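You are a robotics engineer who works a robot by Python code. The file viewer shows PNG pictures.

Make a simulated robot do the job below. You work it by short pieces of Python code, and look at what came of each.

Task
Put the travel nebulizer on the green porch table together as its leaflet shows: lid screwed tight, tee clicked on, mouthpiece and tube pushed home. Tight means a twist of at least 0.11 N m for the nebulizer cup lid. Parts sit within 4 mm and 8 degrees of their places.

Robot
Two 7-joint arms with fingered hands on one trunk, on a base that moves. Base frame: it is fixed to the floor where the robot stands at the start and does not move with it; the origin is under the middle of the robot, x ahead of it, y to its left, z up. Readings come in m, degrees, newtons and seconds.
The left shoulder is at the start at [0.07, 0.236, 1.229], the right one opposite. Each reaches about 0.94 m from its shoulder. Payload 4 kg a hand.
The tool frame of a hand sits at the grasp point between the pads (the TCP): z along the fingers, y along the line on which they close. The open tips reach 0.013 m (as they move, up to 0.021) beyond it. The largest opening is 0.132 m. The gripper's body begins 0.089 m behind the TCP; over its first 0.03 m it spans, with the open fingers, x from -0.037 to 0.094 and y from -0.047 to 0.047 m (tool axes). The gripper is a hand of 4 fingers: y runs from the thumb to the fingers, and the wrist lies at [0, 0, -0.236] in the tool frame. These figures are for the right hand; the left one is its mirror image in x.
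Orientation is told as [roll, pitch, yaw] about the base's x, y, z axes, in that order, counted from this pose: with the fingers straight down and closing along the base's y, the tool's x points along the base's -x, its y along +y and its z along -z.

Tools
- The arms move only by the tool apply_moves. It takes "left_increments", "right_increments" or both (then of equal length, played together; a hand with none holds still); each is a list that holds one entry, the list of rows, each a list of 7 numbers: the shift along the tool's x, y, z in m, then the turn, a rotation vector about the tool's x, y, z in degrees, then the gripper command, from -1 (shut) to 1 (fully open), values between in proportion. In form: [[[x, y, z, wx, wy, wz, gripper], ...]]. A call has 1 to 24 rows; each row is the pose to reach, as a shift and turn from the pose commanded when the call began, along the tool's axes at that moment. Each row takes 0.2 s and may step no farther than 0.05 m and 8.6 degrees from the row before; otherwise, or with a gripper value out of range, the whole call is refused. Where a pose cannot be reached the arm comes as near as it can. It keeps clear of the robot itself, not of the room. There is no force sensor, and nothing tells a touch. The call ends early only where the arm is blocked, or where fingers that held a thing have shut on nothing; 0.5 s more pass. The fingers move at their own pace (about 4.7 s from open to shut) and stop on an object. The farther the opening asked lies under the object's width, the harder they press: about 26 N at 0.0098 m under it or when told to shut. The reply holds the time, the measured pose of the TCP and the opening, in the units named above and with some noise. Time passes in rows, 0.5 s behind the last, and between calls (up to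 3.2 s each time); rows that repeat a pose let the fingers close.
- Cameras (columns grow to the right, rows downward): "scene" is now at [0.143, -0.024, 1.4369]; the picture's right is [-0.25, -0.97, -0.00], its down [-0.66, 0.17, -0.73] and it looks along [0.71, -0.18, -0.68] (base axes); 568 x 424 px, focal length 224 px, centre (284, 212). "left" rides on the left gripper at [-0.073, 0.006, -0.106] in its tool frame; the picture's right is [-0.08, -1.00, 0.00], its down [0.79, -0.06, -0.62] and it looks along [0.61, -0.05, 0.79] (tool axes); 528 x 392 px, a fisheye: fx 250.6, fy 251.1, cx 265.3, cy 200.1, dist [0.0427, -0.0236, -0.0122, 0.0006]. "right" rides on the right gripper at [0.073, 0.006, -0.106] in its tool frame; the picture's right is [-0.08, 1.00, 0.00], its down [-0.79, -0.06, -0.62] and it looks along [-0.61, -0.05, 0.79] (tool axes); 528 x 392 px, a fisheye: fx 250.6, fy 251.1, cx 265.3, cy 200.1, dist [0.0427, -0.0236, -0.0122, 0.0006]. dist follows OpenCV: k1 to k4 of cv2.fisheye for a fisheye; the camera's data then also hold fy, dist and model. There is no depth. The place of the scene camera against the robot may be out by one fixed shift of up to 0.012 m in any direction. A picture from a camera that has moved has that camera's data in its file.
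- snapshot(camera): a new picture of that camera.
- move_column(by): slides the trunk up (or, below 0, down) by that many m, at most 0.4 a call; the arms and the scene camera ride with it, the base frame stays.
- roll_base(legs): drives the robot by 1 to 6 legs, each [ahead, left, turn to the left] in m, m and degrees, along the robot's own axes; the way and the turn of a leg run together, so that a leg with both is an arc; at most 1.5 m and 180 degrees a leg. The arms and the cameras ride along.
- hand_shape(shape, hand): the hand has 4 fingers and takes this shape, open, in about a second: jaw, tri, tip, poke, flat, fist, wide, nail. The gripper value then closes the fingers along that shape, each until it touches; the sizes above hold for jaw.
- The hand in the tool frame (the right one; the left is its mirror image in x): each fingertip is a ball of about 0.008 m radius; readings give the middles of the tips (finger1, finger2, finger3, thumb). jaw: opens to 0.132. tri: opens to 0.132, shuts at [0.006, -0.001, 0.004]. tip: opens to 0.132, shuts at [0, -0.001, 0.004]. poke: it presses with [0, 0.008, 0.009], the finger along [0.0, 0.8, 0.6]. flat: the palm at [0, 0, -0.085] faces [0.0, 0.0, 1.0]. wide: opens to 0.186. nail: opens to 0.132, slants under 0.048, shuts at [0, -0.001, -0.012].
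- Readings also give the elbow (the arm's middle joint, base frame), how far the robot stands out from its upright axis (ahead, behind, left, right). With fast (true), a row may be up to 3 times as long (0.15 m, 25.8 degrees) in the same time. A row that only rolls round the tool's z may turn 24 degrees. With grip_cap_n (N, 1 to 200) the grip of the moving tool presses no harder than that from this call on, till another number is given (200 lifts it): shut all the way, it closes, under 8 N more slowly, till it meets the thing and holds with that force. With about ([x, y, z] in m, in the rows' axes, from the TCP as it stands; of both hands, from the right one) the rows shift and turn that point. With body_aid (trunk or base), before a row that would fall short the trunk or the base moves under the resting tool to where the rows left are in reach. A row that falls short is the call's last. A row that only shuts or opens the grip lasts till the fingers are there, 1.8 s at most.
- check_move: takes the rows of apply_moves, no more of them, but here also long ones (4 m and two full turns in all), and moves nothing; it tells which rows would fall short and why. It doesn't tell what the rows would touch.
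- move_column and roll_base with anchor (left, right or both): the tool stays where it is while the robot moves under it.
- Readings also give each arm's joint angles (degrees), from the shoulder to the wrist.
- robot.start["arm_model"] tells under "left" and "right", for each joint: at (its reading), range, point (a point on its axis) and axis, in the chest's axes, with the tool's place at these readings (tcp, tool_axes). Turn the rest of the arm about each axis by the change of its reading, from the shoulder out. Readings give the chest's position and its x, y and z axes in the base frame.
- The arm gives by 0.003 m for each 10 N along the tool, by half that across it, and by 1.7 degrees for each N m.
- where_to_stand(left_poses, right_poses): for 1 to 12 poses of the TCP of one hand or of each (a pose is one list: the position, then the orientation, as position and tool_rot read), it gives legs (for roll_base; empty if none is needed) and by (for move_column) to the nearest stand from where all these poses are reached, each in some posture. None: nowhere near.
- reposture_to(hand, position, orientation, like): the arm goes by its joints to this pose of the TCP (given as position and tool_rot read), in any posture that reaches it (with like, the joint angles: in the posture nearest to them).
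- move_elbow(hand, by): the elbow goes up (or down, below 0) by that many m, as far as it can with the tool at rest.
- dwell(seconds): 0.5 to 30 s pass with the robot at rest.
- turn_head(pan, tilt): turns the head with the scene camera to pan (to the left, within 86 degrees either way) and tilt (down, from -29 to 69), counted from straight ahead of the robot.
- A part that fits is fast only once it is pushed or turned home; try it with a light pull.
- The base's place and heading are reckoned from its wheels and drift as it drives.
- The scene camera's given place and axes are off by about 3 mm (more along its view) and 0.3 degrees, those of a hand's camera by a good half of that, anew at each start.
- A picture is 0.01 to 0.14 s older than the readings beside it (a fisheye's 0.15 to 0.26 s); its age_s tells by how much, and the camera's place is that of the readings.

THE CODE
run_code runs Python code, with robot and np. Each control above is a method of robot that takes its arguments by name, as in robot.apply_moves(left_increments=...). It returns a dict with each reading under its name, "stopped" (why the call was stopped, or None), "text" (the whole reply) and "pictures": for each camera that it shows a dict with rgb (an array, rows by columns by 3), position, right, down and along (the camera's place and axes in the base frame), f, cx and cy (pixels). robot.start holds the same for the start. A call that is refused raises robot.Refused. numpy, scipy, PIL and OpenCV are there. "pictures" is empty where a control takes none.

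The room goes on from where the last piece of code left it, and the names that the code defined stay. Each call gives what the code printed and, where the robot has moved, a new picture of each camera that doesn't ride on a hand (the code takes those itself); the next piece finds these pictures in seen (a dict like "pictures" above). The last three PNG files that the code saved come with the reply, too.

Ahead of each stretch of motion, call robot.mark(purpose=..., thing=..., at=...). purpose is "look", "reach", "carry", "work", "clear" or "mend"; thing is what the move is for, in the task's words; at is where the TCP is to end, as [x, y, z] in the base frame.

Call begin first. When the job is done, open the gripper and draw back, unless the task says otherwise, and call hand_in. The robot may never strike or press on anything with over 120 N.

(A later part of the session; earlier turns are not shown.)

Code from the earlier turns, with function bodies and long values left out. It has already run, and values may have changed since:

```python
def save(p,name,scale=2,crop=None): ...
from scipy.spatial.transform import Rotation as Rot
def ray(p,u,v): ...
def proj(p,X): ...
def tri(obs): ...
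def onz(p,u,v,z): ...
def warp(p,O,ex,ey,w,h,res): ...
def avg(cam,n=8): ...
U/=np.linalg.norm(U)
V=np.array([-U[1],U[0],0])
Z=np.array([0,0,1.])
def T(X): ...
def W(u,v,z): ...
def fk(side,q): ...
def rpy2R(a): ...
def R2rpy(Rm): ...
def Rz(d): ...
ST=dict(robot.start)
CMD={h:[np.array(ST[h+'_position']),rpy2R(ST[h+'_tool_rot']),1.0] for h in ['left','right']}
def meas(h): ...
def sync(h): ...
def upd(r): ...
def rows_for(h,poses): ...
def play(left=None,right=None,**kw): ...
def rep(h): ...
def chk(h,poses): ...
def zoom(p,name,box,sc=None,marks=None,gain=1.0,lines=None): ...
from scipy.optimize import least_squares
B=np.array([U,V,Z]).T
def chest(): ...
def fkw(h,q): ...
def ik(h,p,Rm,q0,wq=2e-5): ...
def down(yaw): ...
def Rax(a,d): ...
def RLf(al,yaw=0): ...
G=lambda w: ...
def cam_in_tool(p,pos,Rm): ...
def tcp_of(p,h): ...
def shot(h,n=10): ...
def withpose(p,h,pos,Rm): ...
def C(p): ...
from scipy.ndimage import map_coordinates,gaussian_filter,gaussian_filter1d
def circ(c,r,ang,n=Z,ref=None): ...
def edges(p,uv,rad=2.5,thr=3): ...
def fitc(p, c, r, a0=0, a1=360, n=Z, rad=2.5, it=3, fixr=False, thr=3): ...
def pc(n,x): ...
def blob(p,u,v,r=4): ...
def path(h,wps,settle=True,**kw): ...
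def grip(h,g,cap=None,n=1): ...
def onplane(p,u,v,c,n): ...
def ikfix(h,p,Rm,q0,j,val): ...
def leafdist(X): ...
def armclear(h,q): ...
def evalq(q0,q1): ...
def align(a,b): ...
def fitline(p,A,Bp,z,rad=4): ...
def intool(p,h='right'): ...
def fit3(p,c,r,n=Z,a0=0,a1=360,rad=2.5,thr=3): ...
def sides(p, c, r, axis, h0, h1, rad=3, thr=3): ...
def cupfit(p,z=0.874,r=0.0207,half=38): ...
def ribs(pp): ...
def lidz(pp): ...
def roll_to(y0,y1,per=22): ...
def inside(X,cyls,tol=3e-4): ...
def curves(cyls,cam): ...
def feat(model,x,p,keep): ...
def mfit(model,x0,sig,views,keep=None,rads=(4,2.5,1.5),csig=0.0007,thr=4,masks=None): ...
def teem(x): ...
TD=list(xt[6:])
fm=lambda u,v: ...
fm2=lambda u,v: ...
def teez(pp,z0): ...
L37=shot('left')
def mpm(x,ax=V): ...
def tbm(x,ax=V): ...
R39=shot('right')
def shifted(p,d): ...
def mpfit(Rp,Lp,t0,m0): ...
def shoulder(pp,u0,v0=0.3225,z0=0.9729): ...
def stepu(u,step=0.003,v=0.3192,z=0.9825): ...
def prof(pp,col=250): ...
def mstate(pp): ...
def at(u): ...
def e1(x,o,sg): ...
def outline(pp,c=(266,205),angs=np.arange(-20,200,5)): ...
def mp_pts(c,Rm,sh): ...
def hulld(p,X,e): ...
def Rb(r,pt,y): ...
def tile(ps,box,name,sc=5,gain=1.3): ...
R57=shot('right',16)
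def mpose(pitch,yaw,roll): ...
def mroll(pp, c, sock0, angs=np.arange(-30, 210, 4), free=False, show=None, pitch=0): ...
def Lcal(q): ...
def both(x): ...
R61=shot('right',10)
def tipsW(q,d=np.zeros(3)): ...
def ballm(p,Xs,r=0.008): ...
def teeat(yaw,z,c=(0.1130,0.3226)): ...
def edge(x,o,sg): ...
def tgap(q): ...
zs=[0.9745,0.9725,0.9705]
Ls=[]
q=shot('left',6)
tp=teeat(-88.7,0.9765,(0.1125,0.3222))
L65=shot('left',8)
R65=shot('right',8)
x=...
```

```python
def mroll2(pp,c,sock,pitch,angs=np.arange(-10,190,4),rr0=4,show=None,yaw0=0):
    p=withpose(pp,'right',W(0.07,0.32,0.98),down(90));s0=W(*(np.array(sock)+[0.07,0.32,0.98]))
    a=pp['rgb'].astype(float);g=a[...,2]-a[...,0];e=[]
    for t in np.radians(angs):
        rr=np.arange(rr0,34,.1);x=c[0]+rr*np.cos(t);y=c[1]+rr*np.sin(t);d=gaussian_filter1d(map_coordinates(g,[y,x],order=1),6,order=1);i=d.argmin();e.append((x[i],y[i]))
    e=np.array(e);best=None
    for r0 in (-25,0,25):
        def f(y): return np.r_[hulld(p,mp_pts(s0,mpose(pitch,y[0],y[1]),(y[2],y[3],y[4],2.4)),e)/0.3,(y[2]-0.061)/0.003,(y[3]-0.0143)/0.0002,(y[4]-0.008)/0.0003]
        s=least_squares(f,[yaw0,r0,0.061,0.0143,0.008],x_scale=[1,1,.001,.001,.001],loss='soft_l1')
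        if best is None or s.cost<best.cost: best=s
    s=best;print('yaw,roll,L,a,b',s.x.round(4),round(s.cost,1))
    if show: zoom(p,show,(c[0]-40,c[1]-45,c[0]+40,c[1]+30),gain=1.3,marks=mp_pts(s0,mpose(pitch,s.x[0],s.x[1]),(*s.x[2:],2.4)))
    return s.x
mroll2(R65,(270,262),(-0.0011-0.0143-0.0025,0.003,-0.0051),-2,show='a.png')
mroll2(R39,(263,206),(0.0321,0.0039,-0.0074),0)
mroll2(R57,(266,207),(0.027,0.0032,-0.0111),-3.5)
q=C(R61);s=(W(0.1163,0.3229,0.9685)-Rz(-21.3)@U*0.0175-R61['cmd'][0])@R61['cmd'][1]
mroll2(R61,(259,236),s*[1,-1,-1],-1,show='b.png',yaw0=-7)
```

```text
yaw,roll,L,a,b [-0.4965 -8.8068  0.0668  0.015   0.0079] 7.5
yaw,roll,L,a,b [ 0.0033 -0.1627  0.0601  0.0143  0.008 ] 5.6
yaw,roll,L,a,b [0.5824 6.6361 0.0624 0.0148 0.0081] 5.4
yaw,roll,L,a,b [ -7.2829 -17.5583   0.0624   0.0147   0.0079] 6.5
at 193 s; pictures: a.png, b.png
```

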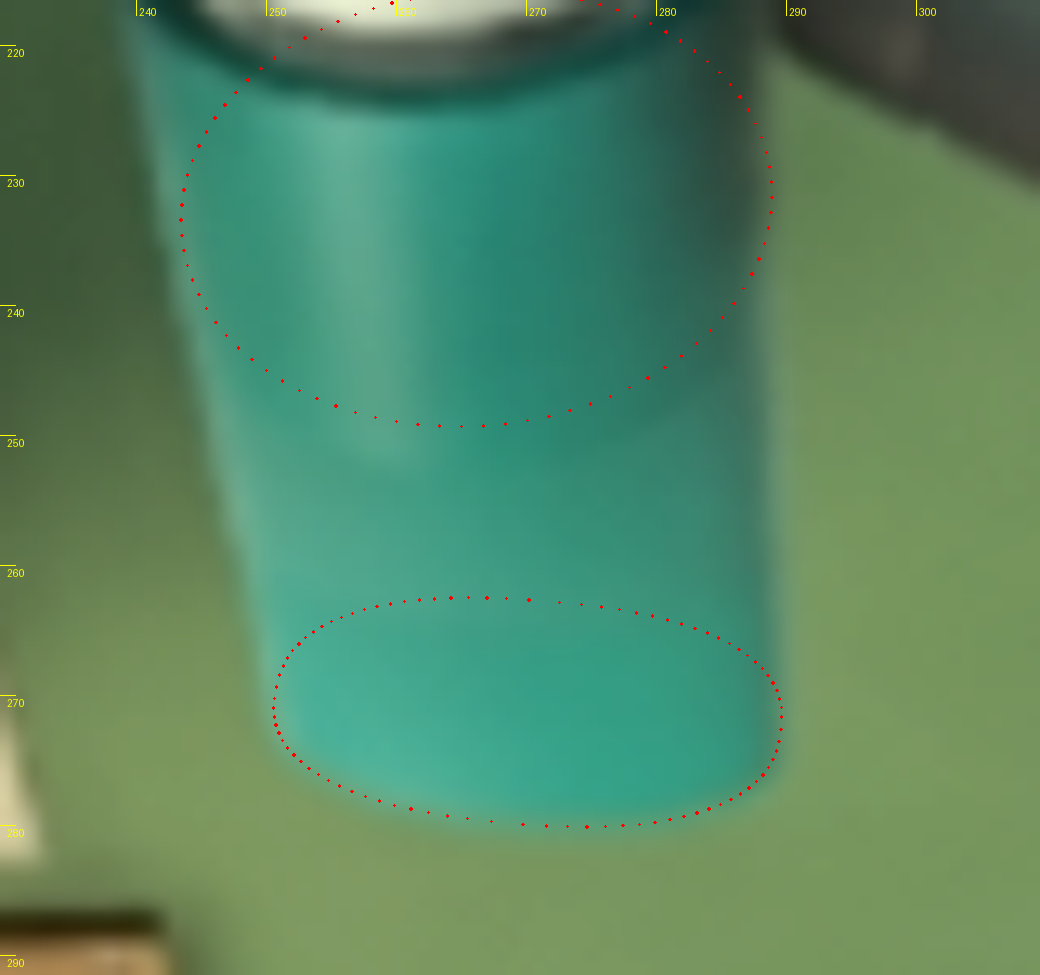

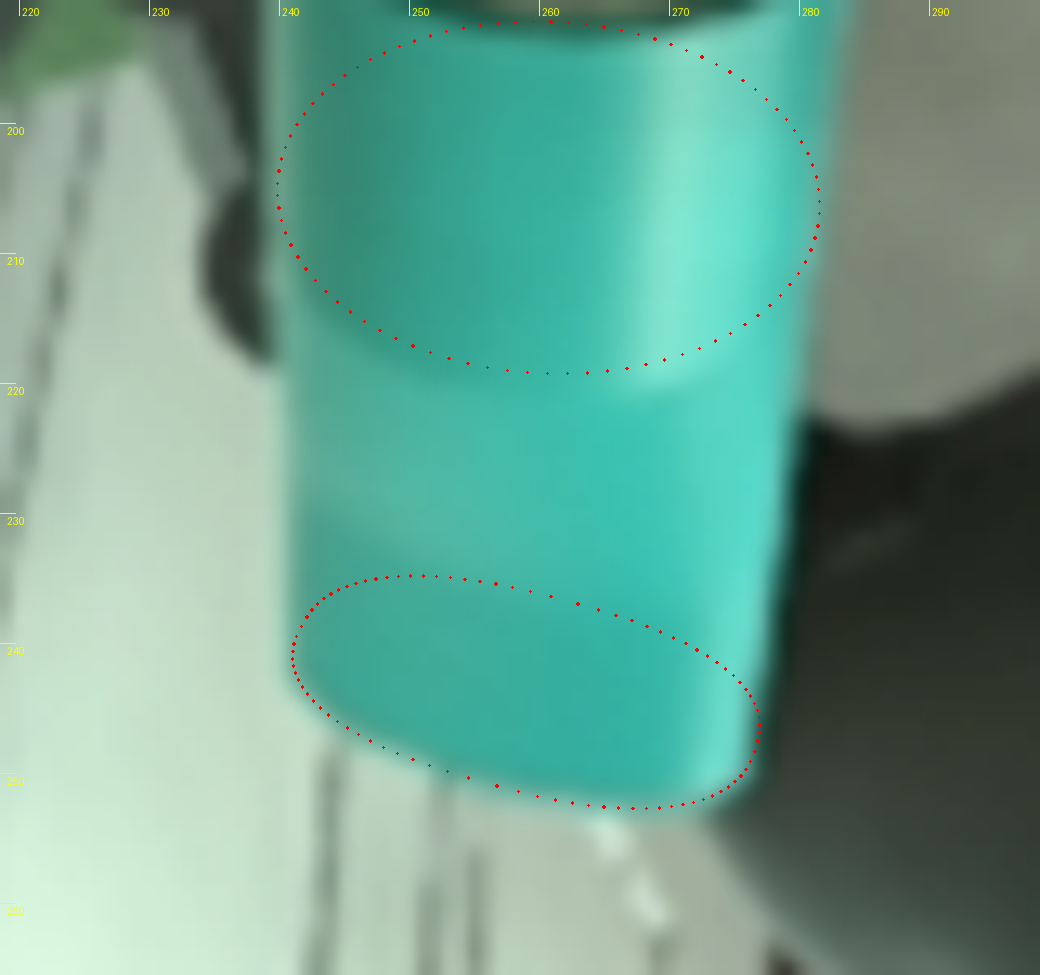

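```python
def Rtool(yaw,roll=0,pitch=0):
    # roll about the tool's x; pitch>0 raises the part's far end (tool -x)
    R=down(yaw);return Rax(R[:,0],roll)@Rax(-R[:,1],pitch)@R
offM=np.array([0,-0.0025,0.006])
Rg=Rtool(-88.8,-9,-1)
Pg=W(0.1592,0.3229,0.9724)-Rg@offM
robot.mark(purpose='mend',thing='mouthpiece',at=list(map(float,Pg)))
n0=teeat(-88.7,0.9738,(0.113,0.3222))
g_=G(0.038)
play(right=[(n0[0],n0[1],g_),(n0[0],n0[1],g_)])
play(right=path('right',[(Pg,Rg,g_)],step=0.016,rstep=5))
R66=shot('right',10);L66=shot('left',8);print(tgap(L66))
x,vs=mfit(both,[0.1135,0.3222,0.973,0,0,-178.9,0.003,2,0,0.0],[.004,.002,.004,1,1,4,.002,1,1.5,.0003],[C(R66)],None,csig=1e-5,rads=(8,5,3,2,1.2),thr=3);print(x.round(4))
zoom(vs[0][0],'a.png',(180,20,340,250),gain=1.1,marks=np.vstack([vs[0][1],ballm(C(R66),tipsW(R66))]))
zoom(Lcal(L66),'b.png',(200,235,310,340),gain=1.2,marks=ballm(Lcal(L66),tipsW(R66)))
```

```text
right t 193.5 T [0.1134 0.325  0.9782] err mm [ 0.6  0.8 -0.2] rot err [0.02 0.28 0.17] w 0.0269 q [99.5, 6.7, -113.0, 64.2, -73.9, 17.9, 146.8] elbow [0.3058 0.1101 1.3566]
right t 194.9 T [0.1592 0.3252 0.9783] err mm [-0.1  0.8 -0.4] rot err [-0.03  0.37  0.12] w 0.0384 q [101.4, 19.4, -112.9, 82.4, -67.1, 5.8, 152.4] elbow [0.3776 0.101  1.3665]
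right cmd [0.1593 0.3244 0.9787] cam-cmd [ 0.3  1.1 -0.9] [-0.24  0.2   0.07] read-cmd [-0.1  0.8 -0.4]
left cmd [0.056  0.3217 0.858 ] cam-cmd [-1.6 -1.   3.8] [-0.57 -0.17  0.13] read-cmd [-1.7 -1.1  4. ]
('stem edge', np.float64(267.7), 'bar edge', np.float64(287.9))
n [142] med px 0.27 cam shifts mm [[0.0, 0.0, -0.0]]
[   0.1135    0.3212    0.973     0.5563    0.004  -179.0479    0.0035
  -12.2257   -1.9184   -0.0013]
at 195 s; pictures: scene, a.png, b.png
```

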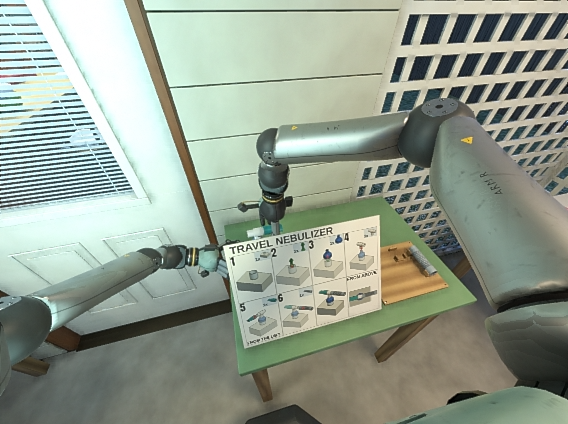

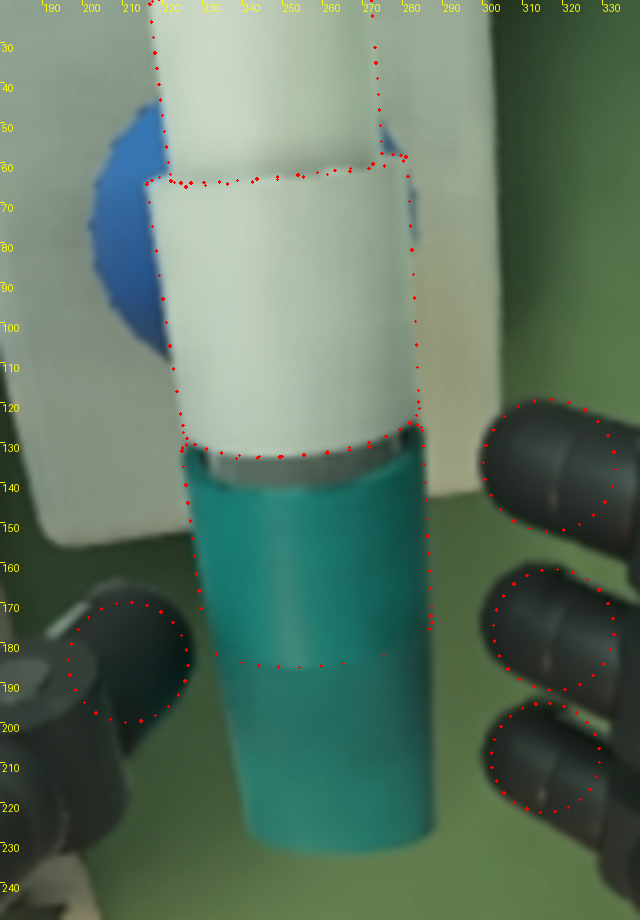

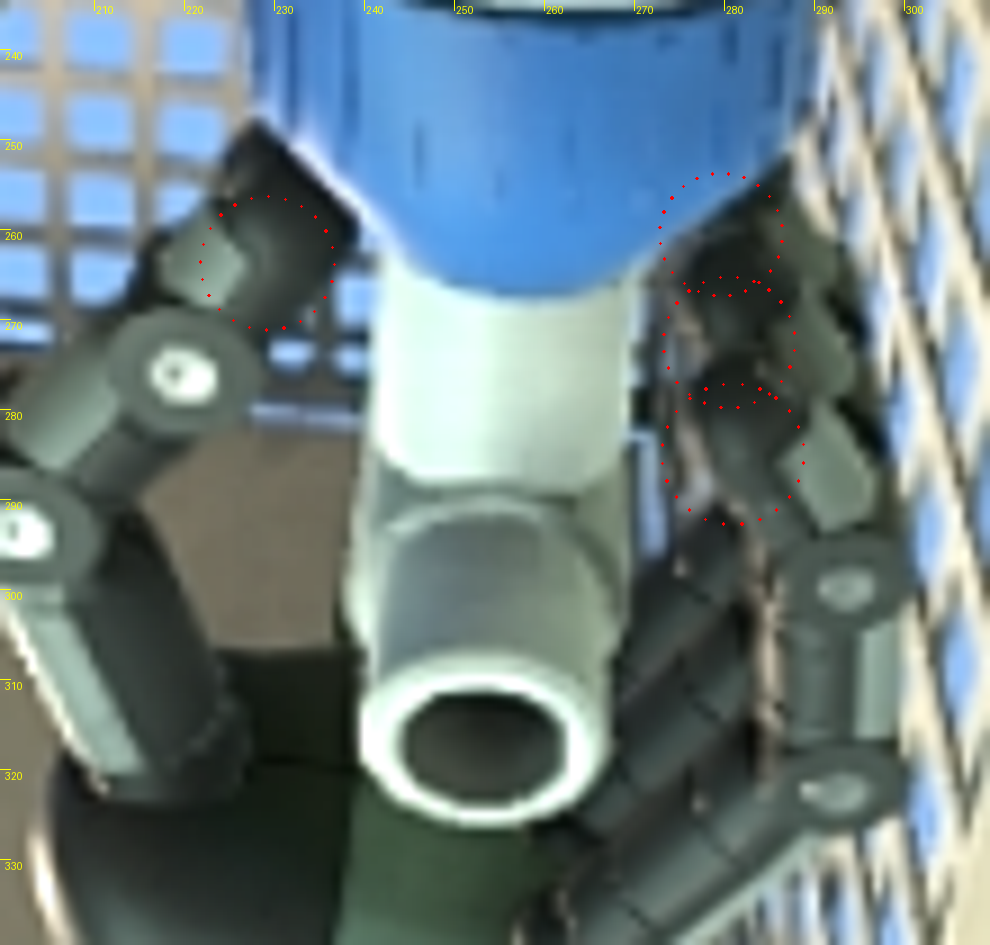

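```python
def both(x):
    t=teem(list(x[:6])+TD);c,a=t[0][0],t[0][1]
    Rm=Rot.from_rotvec(B@np.radians([0,x[7],x[8]])).as_matrix()
    s=c-a*(TD[2]+x[6])+x[9]*Z
    return t+[(s,-Rm@a,0.0144,0,0.022)]
mroll2(R66,(265,212),(0.028,0.0034,-0.0055),-1)
Pg=Pg-0.0004*V
play(right=[(Pg,Rg,-1)],grip_cap_n=10)
R67=shot('right',10);print(ST['right_fingertips'])
x,vs=mfit(both,[0.1135,0.3215,0.973,0,0,-179,0.003,0,0,0.0],[.004,.002,.004,1,1,4,.002,2,1.5,.0003],[C(R67)],None,csig=1e-5,rads=(4,3,2,1.2),thr=3);print(x.round(4))
tile([R66,R67],(200,90,320,250),'a.png',sc=5)
```

```text
yaw,roll,L,a,b [-0.1907 -3.7951  0.062   0.0144  0.0076] 4.6
right t 196.5 T [0.1601 0.3239 0.9783] err mm [ 0.8 -0.1 -0.4] rot err [-0.03  0.37  0.12] w 0.0246 q [101.5, 19.5, -112.9, 82.5, -67.2, 5.8, 152.4] elbow [0.3785 0.0991 1.365 ]
right cmd [0.1593 0.324  0.9787] cam-cmd [ 0.9  1.4 -0. ] [-0.37  0.18  0.08] read-cmd [ 0.8 -0.1 -0.4]
[[0.0227, 0.0184, 0.0053], [0.0001, 0.0184, 0.0045], [-0.0233, 0.0183, 0.0051], [0.0, -0.023, 0.003]]
n [151] med px 0.20 cam shifts mm [[0.0, 0.0, -0.0]]
[   0.1131    0.3208    0.9735    0.5178    0.003  -179.2381    0.004
   -4.0428    0.066    -0.    ]
at 197 s; pictures: scene, a.png
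```

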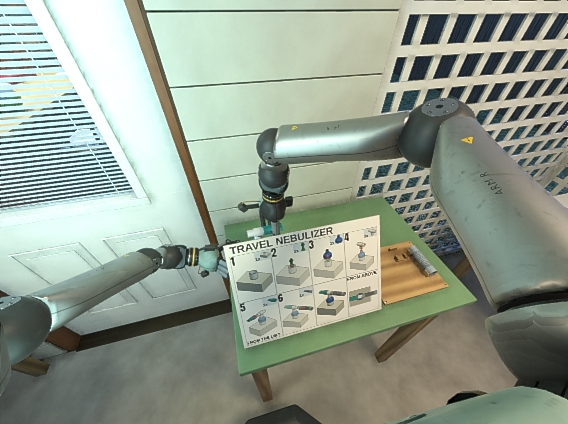

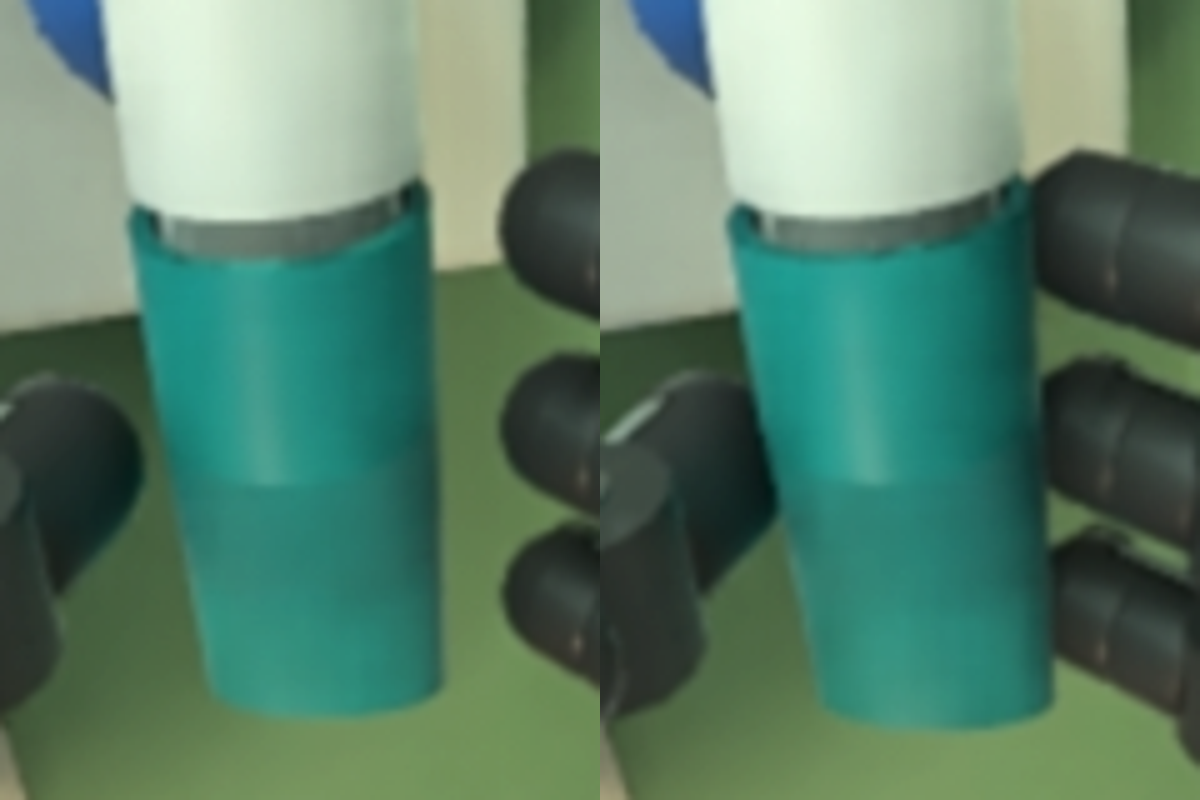

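```python
ax=Rz(0.9)@U
robot.mark(purpose='mend',thing='mouthpiece',at=list(map(float,Pg+0.03*ax)))
play(right=[(Pg+d*ax,Rg,-1) for d in (0.003,0.006,0.009)])
R68=shot('right',8);L68=shot('left',6);print(tgap(L68))
tile([R67,R68],(200,70,320,250),'a.png',sc=5)
```

```text
right t 197.6 T [0.1694 0.3251 0.9788] err mm [1.1 1.  0.1] rot err [-0.03  0.37  0.02] w 0.0245 q [101.5, 20.8, -112.9, 83.3, -67.2, 5.6, 151.8] elbow [0.386  0.0963 1.3647]
right cmd [0.1683 0.3242 0.9787] cam-cmd [ 1.7  1.2 -0.5] [-0.31  0.1   0.09] read-cmd [1.1 1.  0.1]
left cmd [0.056  0.3217 0.858 ] cam-cmd [-1.6 -1.   3.9] [-0.56 -0.15  0.14] read-cmd [-1.7 -1.1  4. ]
('stem edge', np.float64(267.7), 'bar edge', np.float64(287.8))
at 198 s; pictures: scene, a.png
```

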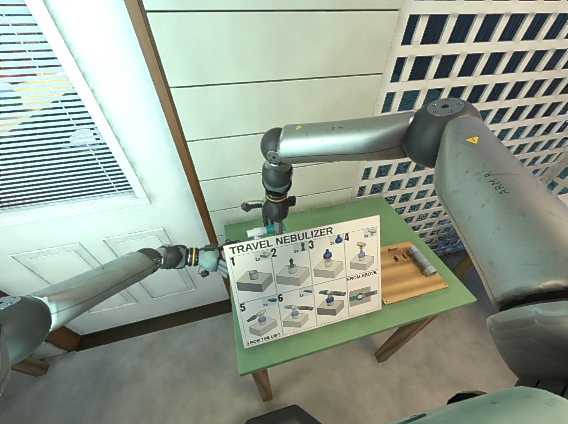

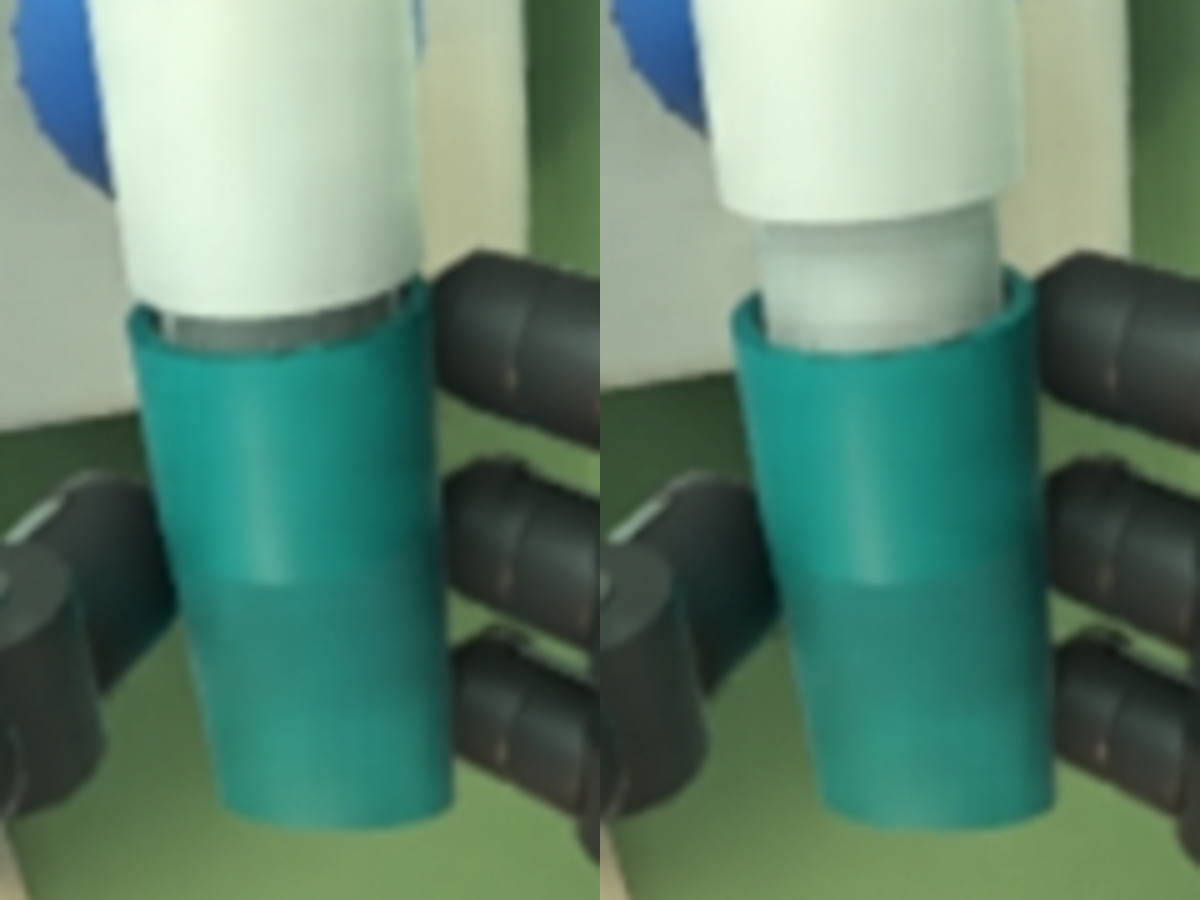

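```python
robot.mark(purpose='carry',thing='mouthpiece',at=list(map(float,W(0.040,0.319,0.979))))
play(right=[(Pg+d*ax+h*Z,Rg,-1) for d,h in ((0.015,0),(0.023,0),(0.030,0.001),(0.034,0.004))])
R69=shot('right',6)
Rn=Rtool(90.9,3,0)
Pn=W(0.036,0.3210,0.9735)-Rn@offM
ps=path('right',[(W(0.193,0.325,1.022),down(-88.8))],step=0.02,settle=False,smooth=False)
n=9;s_=(1-np.cos(np.linspace(0,np.pi,n+1)[1:]))/2;l_=np.linspace(0,1,n+1)[1:]
ps+=[(W(0.193+(0.030-0.193)*a,0.325+0.008*np.sin(np.pi*b)-0.006*b,1.024+0.008*np.sin(np.pi*b)),down(-88.8+179.7*b),-1) for a,b in zip(s_,l_)]
old=CMD['right'];CMD['right']=list(ps[-1]);ps+=path('right',[(Pn-0.006*U+0.006*Z,Rn),(Pn,Rn)],step=0.016);CMD['right']=old
chk('right',ps)
tile([R68,R69],(200,50,320,250),'a.png',sc=5)
```

```text
right t 198.7 T [0.1932 0.3244 0.9822] err mm [-0.  -0.1 -0.5] rot err [-0.03  0.37  0.12] w 0.0245 q [102.1, 24.1, -113.0, 84.6, -67.4, 5.6, 149.7] elbow [0.4067 0.0909 1.3676]
right cmd [0.1933 0.3246 0.9827] cam-cmd [ 1.3  0.3 -0.7] [-0.4   0.19  0.06] read-cmd [-0.  -0.1 -0.5]
every row is in reach
right fingertips at the last pose, as now bent (base frame): [[0.65, 0.026, 0.973], [0.635, 0.043, 0.973], [0.62, 0.061, 0.973], [0.666, 0.069, 0.977]]
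at 199 s; pictures: scene, a.png
```

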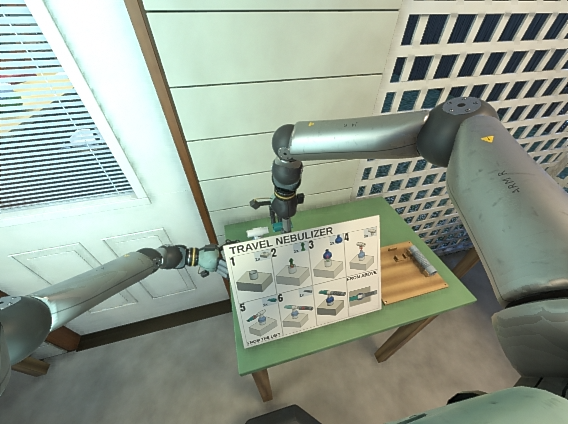

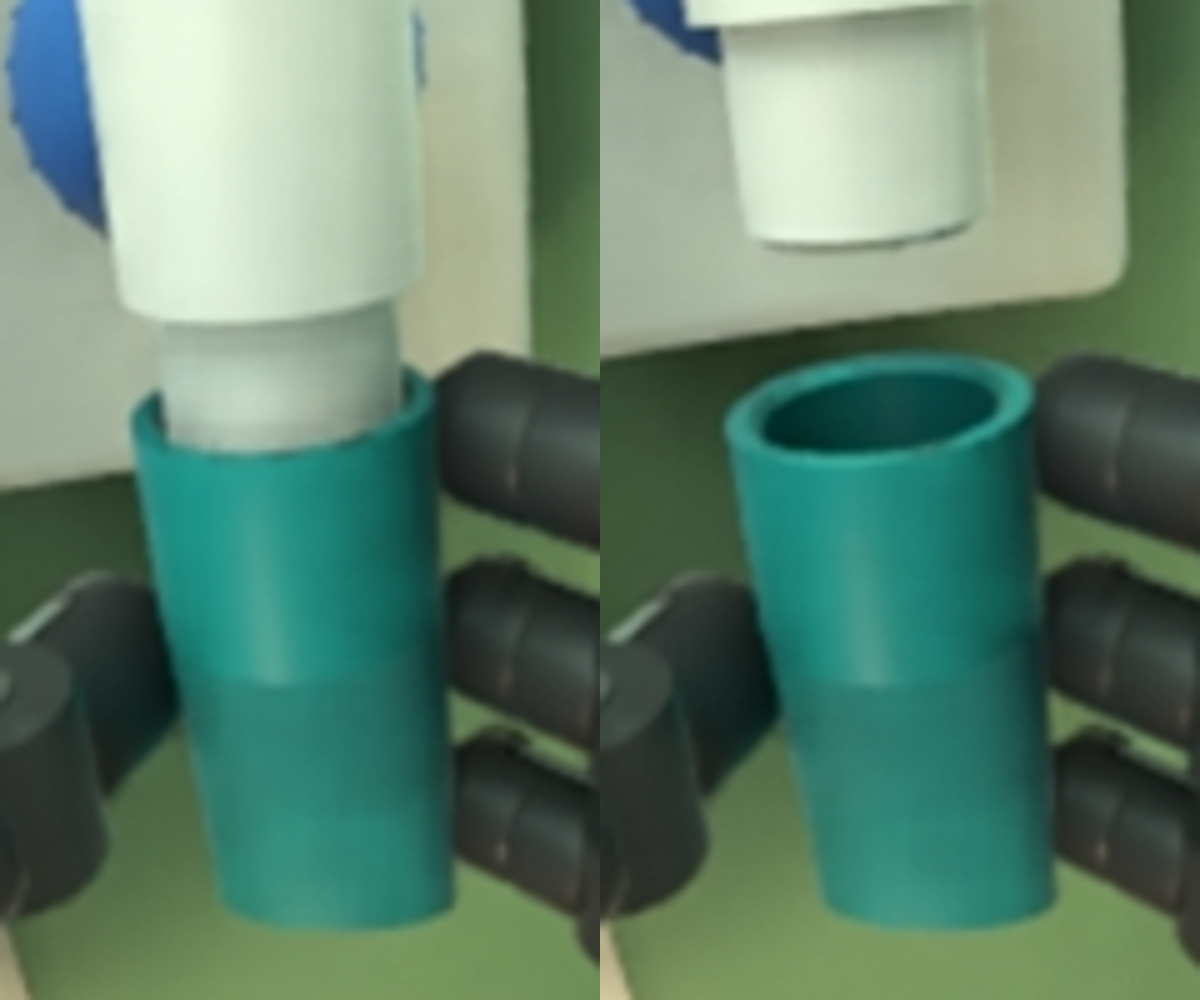

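```python
try:
    play(right=ps,grip_cap_n=20)
except robot.Refused as e:
    print('refused',e)
R70=shot('right',10);L70=shot('left',10)
xm,sm=mroll(R70,(266,217),(0.098,0.3232,0.975),pitch=0,angs=np.arange(0,190,4),show='a.png')
zoom(R70,'r.png',(150,0,380,260),gain=1.2)
zoom(L70,'b.png',(200,255,310,360),gain=1.3)
```

```text
refused row 3 steps farther than a row can; nothing moved
right cmd [0.1933 0.3246 0.9827] cam-cmd [ 1.3  0.3 -0.7] [-0.4   0.19  0.06] read-cmd [-0.  -0.1 -0.5]
left cmd [0.056  0.3217 0.858 ] cam-cmd [-1.6 -1.   3.9] [-0.57 -0.14  0.14] read-cmd [-1.7 -1.1  4. ]
n [54] med px 0.17 cam shifts mm [[-0.0, 0.0, -0.0]]
sock [ 0.0285  0.0032 -0.0047] [3.3 0.6] yaw,roll,L,a,b [ 0.7285 -7.7063  0.0629  0.0141  0.0078] 15.4
at 199 s; pictures: scene, a.png, r.png, b.png
```

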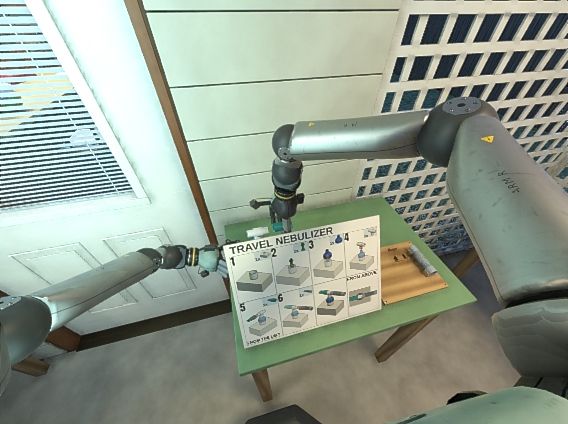

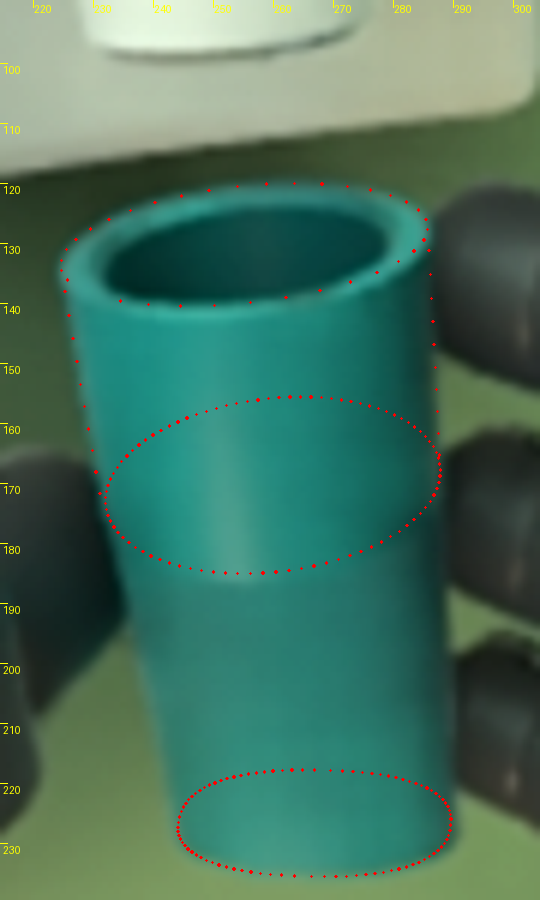

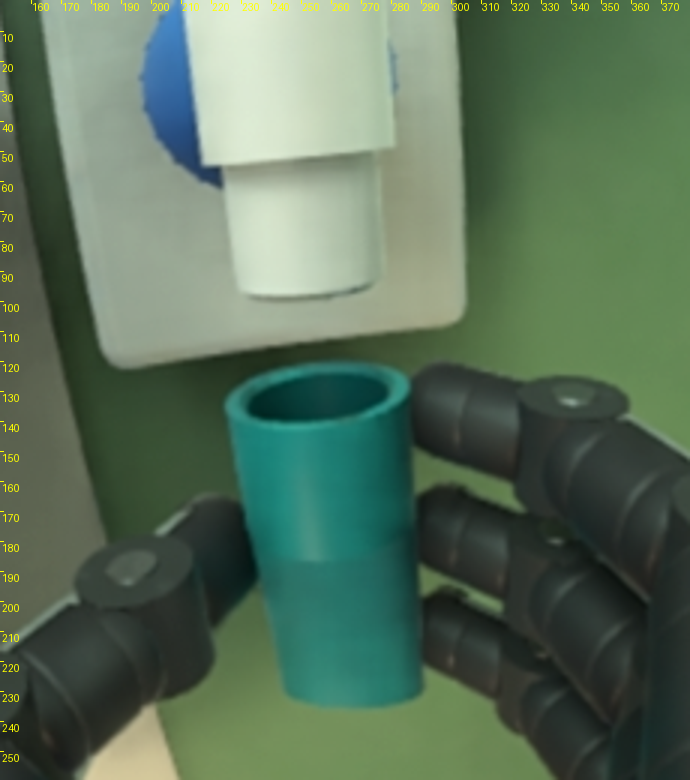

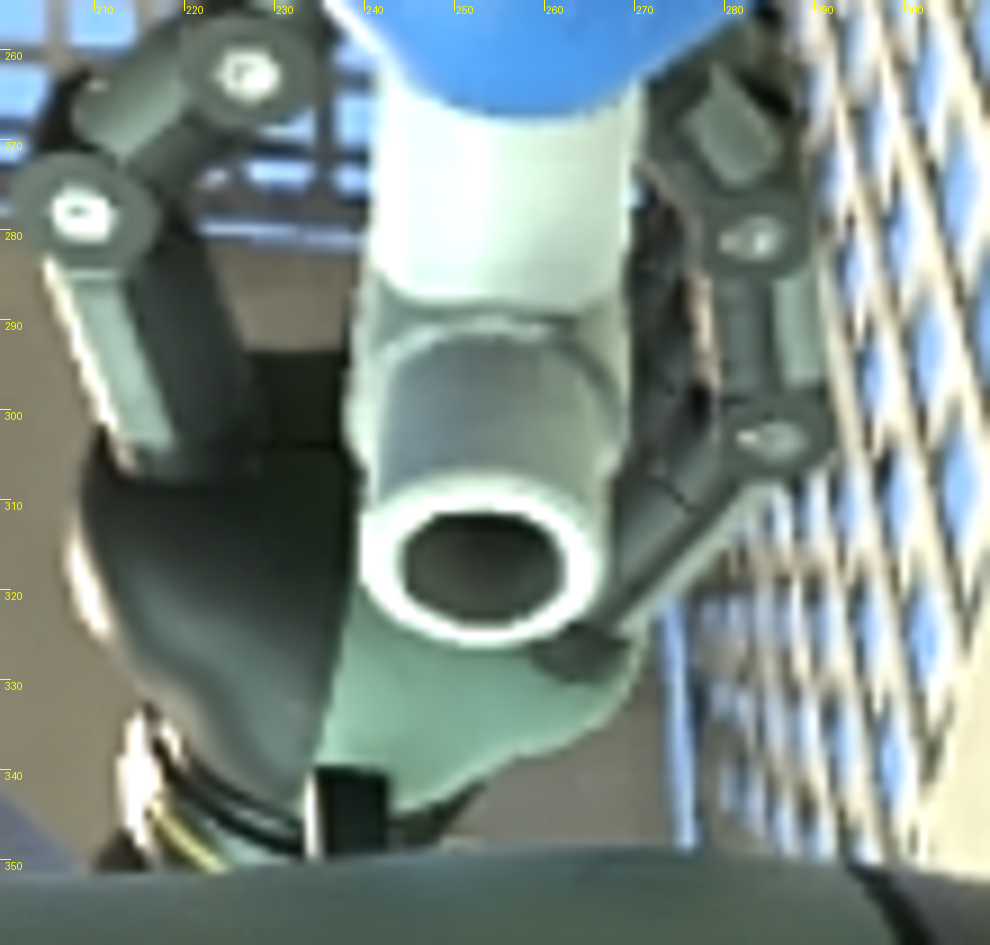

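```python
mroll2(R70,(266,217),(0.0285,0.0032,-0.0047),2)
Rn=Rtool(90.5,6,-1.5)
offS=np.array([0.0285,-0.0032,0.0047])
Pn=W(0.066,0.3214,0.9735)-Rn@offS
ps=path('right',[(W(0.192,0.326,1.018),Rtool(-56,-4)),(W(0.12,0.332,1.034),down(0)),(W(0.036,0.322,1.02),Rtool(55,3)),(Pn-0.004*U+0.006*Z,Rtool(83,5,-1)),(Pn,Rn)],step=0.03,rstep=8.3,settle=False)
print(len(ps));
robot.mark(purpose='carry',thing='mouthpiece',at=list(map(float,Pn)))
play(right=ps,grip_cap_n=20)
R71=shot('right',10);L71=shot('left',10)
xm,sm=mroll(R71,(266,217),(0.0985,0.3232,0.975),pitch=2,angs=np.arange(0,190,4),show='a.png')
zoom(R71,'r.png',(150,0,380,260),gain=1.2)
zoom(L71,'b.png',(200,255,310,360),gain=1.3)
```

```text
yaw,roll,L,a,b [ 0.9469 -8.4234  0.0611  0.0141  0.0076] 7.9
23
right t 203.7 T [0.038  0.3164 0.9781] err mm [ 0.6 -1.1  1. ] rot err [-0.24 -0.19  0.03] w 0.0232 q [107.9, -5.7, -128.2, 69.3, -57.7, 23.7, -12.9] elbow [0.2293 0.0972 1.3992]
right cmd [0.0374 0.3176 0.9771] cam-cmd [ 1.2  0.3 -0.4] [ 0.03 -0.09  0.08] read-cmd [ 0.6 -1.1  1. ]
left cmd [0.056  0.3217 0.858 ] cam-cmd [-1.7 -1.1  3.9] [-0.56 -0.19  0.13] read-cmd [-1.8 -1.1  4. ]
n [36] med px 0.32 cam shifts mm [[-0.0, -0.0, -0.0]]
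sock [0.0331 0.0037 0.0029] [-0.9  0.5] yaw,roll,L,a,b [  2.2364 -10.5924   0.0584   0.0134   0.0073] 20.8
at 204 s; pictures: scene, a.png, r.png, b.png
```

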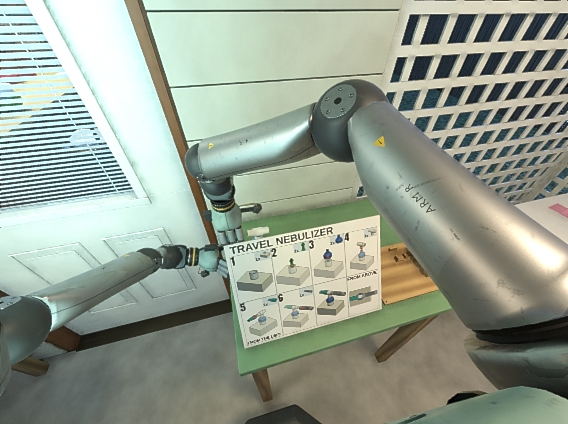

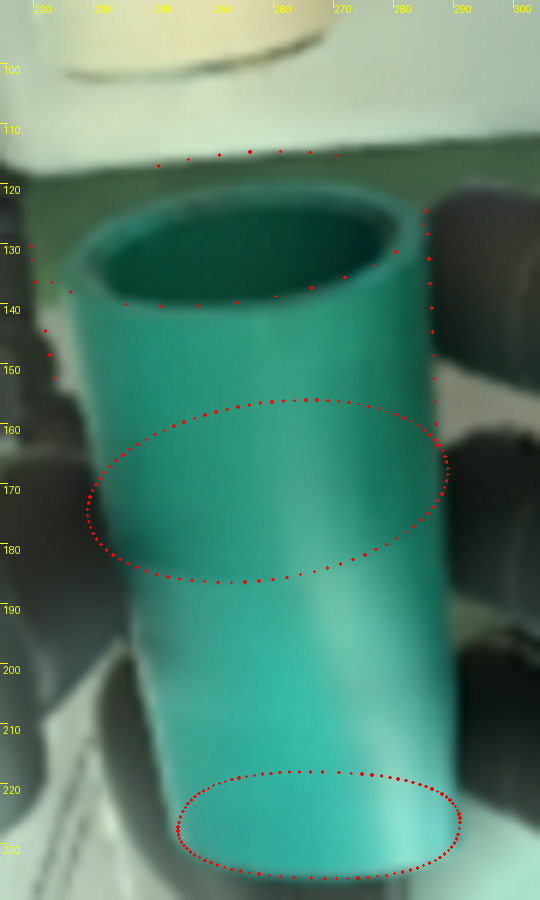

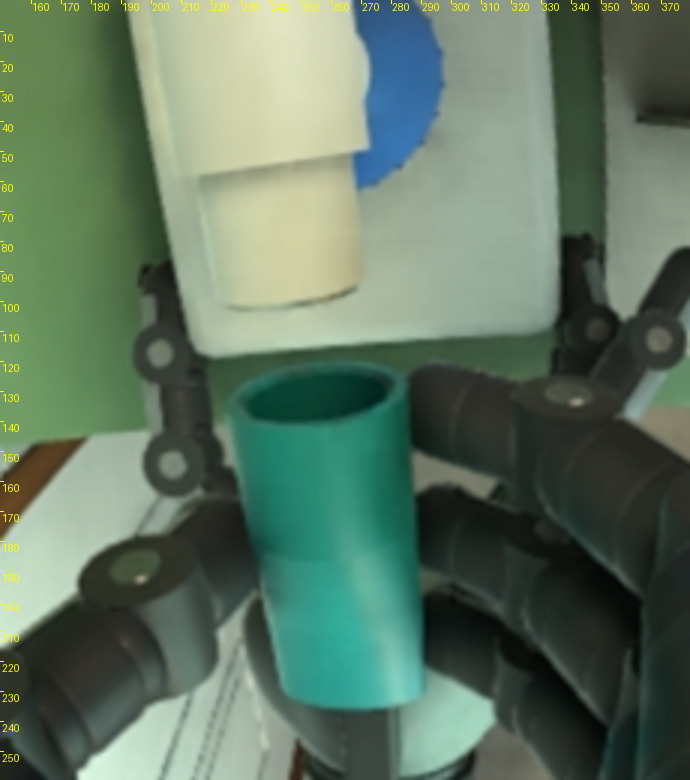

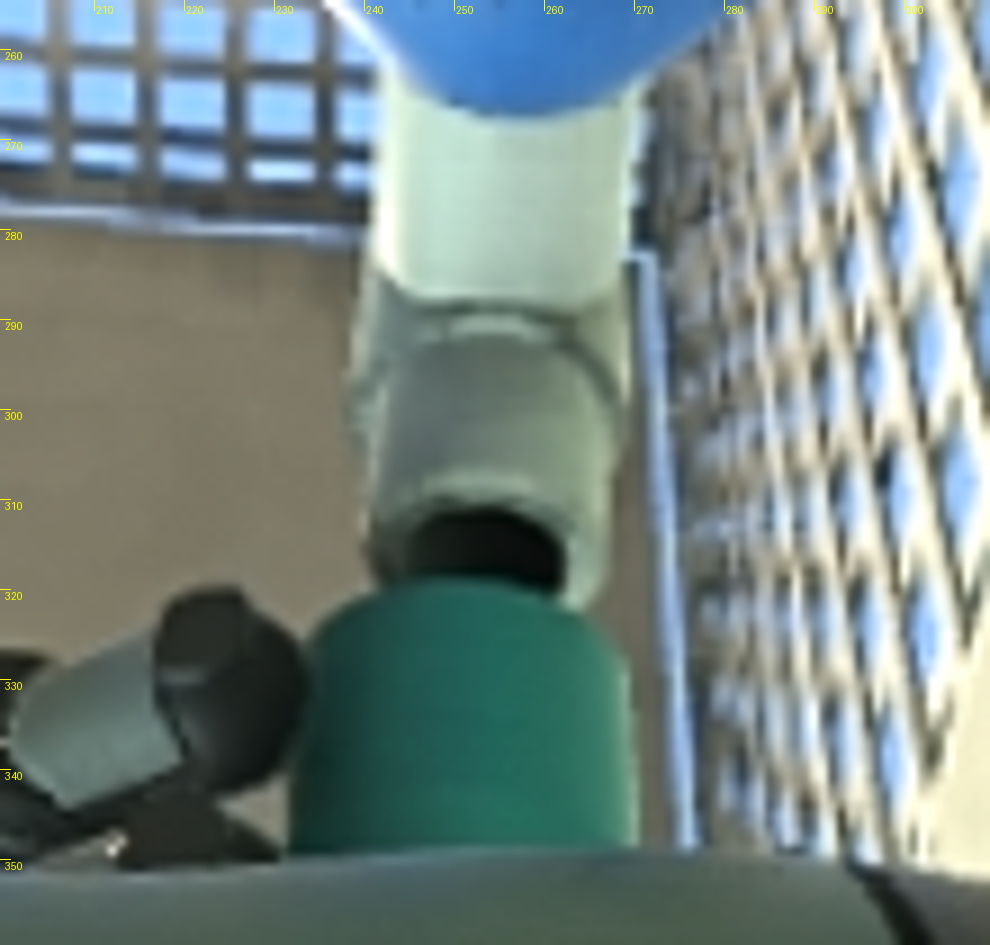

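```python
Rn=Rtool(90.3,8,-1.5)
def sk(u,dv=0,dz=0,R=None):
    R=Rn if R is None else R
    return (W(u,0.3218+(u-0.08)*0.016+dv,0.9735+dz)-R@offS,R,-1)
robot.mark(purpose='carry',thing='mouthpiece',at=list(map(float,sk(0.074)[0])))
play(right=[sk(0.072),sk(0.0738),sk(0.074)])
R72=shot('right',12);L72=shot('left',12)
mpfit(R72,L72,(0.113,0.3225,0.973),(0.074,0.3217,0.9735))
tile([R70,R72],(200,50,320,250),'c.png',sc=5)
```

```text
right t 204.5 T [0.0452 0.3176 0.9753] err mm [-0.2 -0.2 -1.7] rot err [-0.12  0.29 -0.23] w 0.0232 q [108.3, -3.5, -127.6, 72.9, -56.9, 20.2, -11.3] elbow [0.2434 0.1008 1.4014]
right cmd [0.0454 0.3178 0.977 ] cam-cmd [ 1.1 -1.4 -1.5] [-0.21  0.1  -0.25] read-cmd [-0.2 -0.2 -1.7]
left cmd [0.056  0.3217 0.858 ] cam-cmd [-1.6 -1.   3.9] [-0.58 -0.19  0.11] read-cmd [-1.8 -1.   4. ]
n [71] med px 0.37 cam shifts mm [[-0.0, -0.0, -0.0]]
[ 0.1149  0.3243  0.9748 -0.0002 -0.      1.6362]
n [28, 30] med px 0.39 cam shifts mm [[0.0, -0.0, -0.0], [-0.0, 0.0, 0.0]]
[ 0.0742  0.3223  0.9721  0.     -0.8398  0.7727  0.0147  0.022 ]
spigot end [0.0802 0.3233 0.9748]
at 205 s; pictures: scene, a.png, b.png, c.png
```

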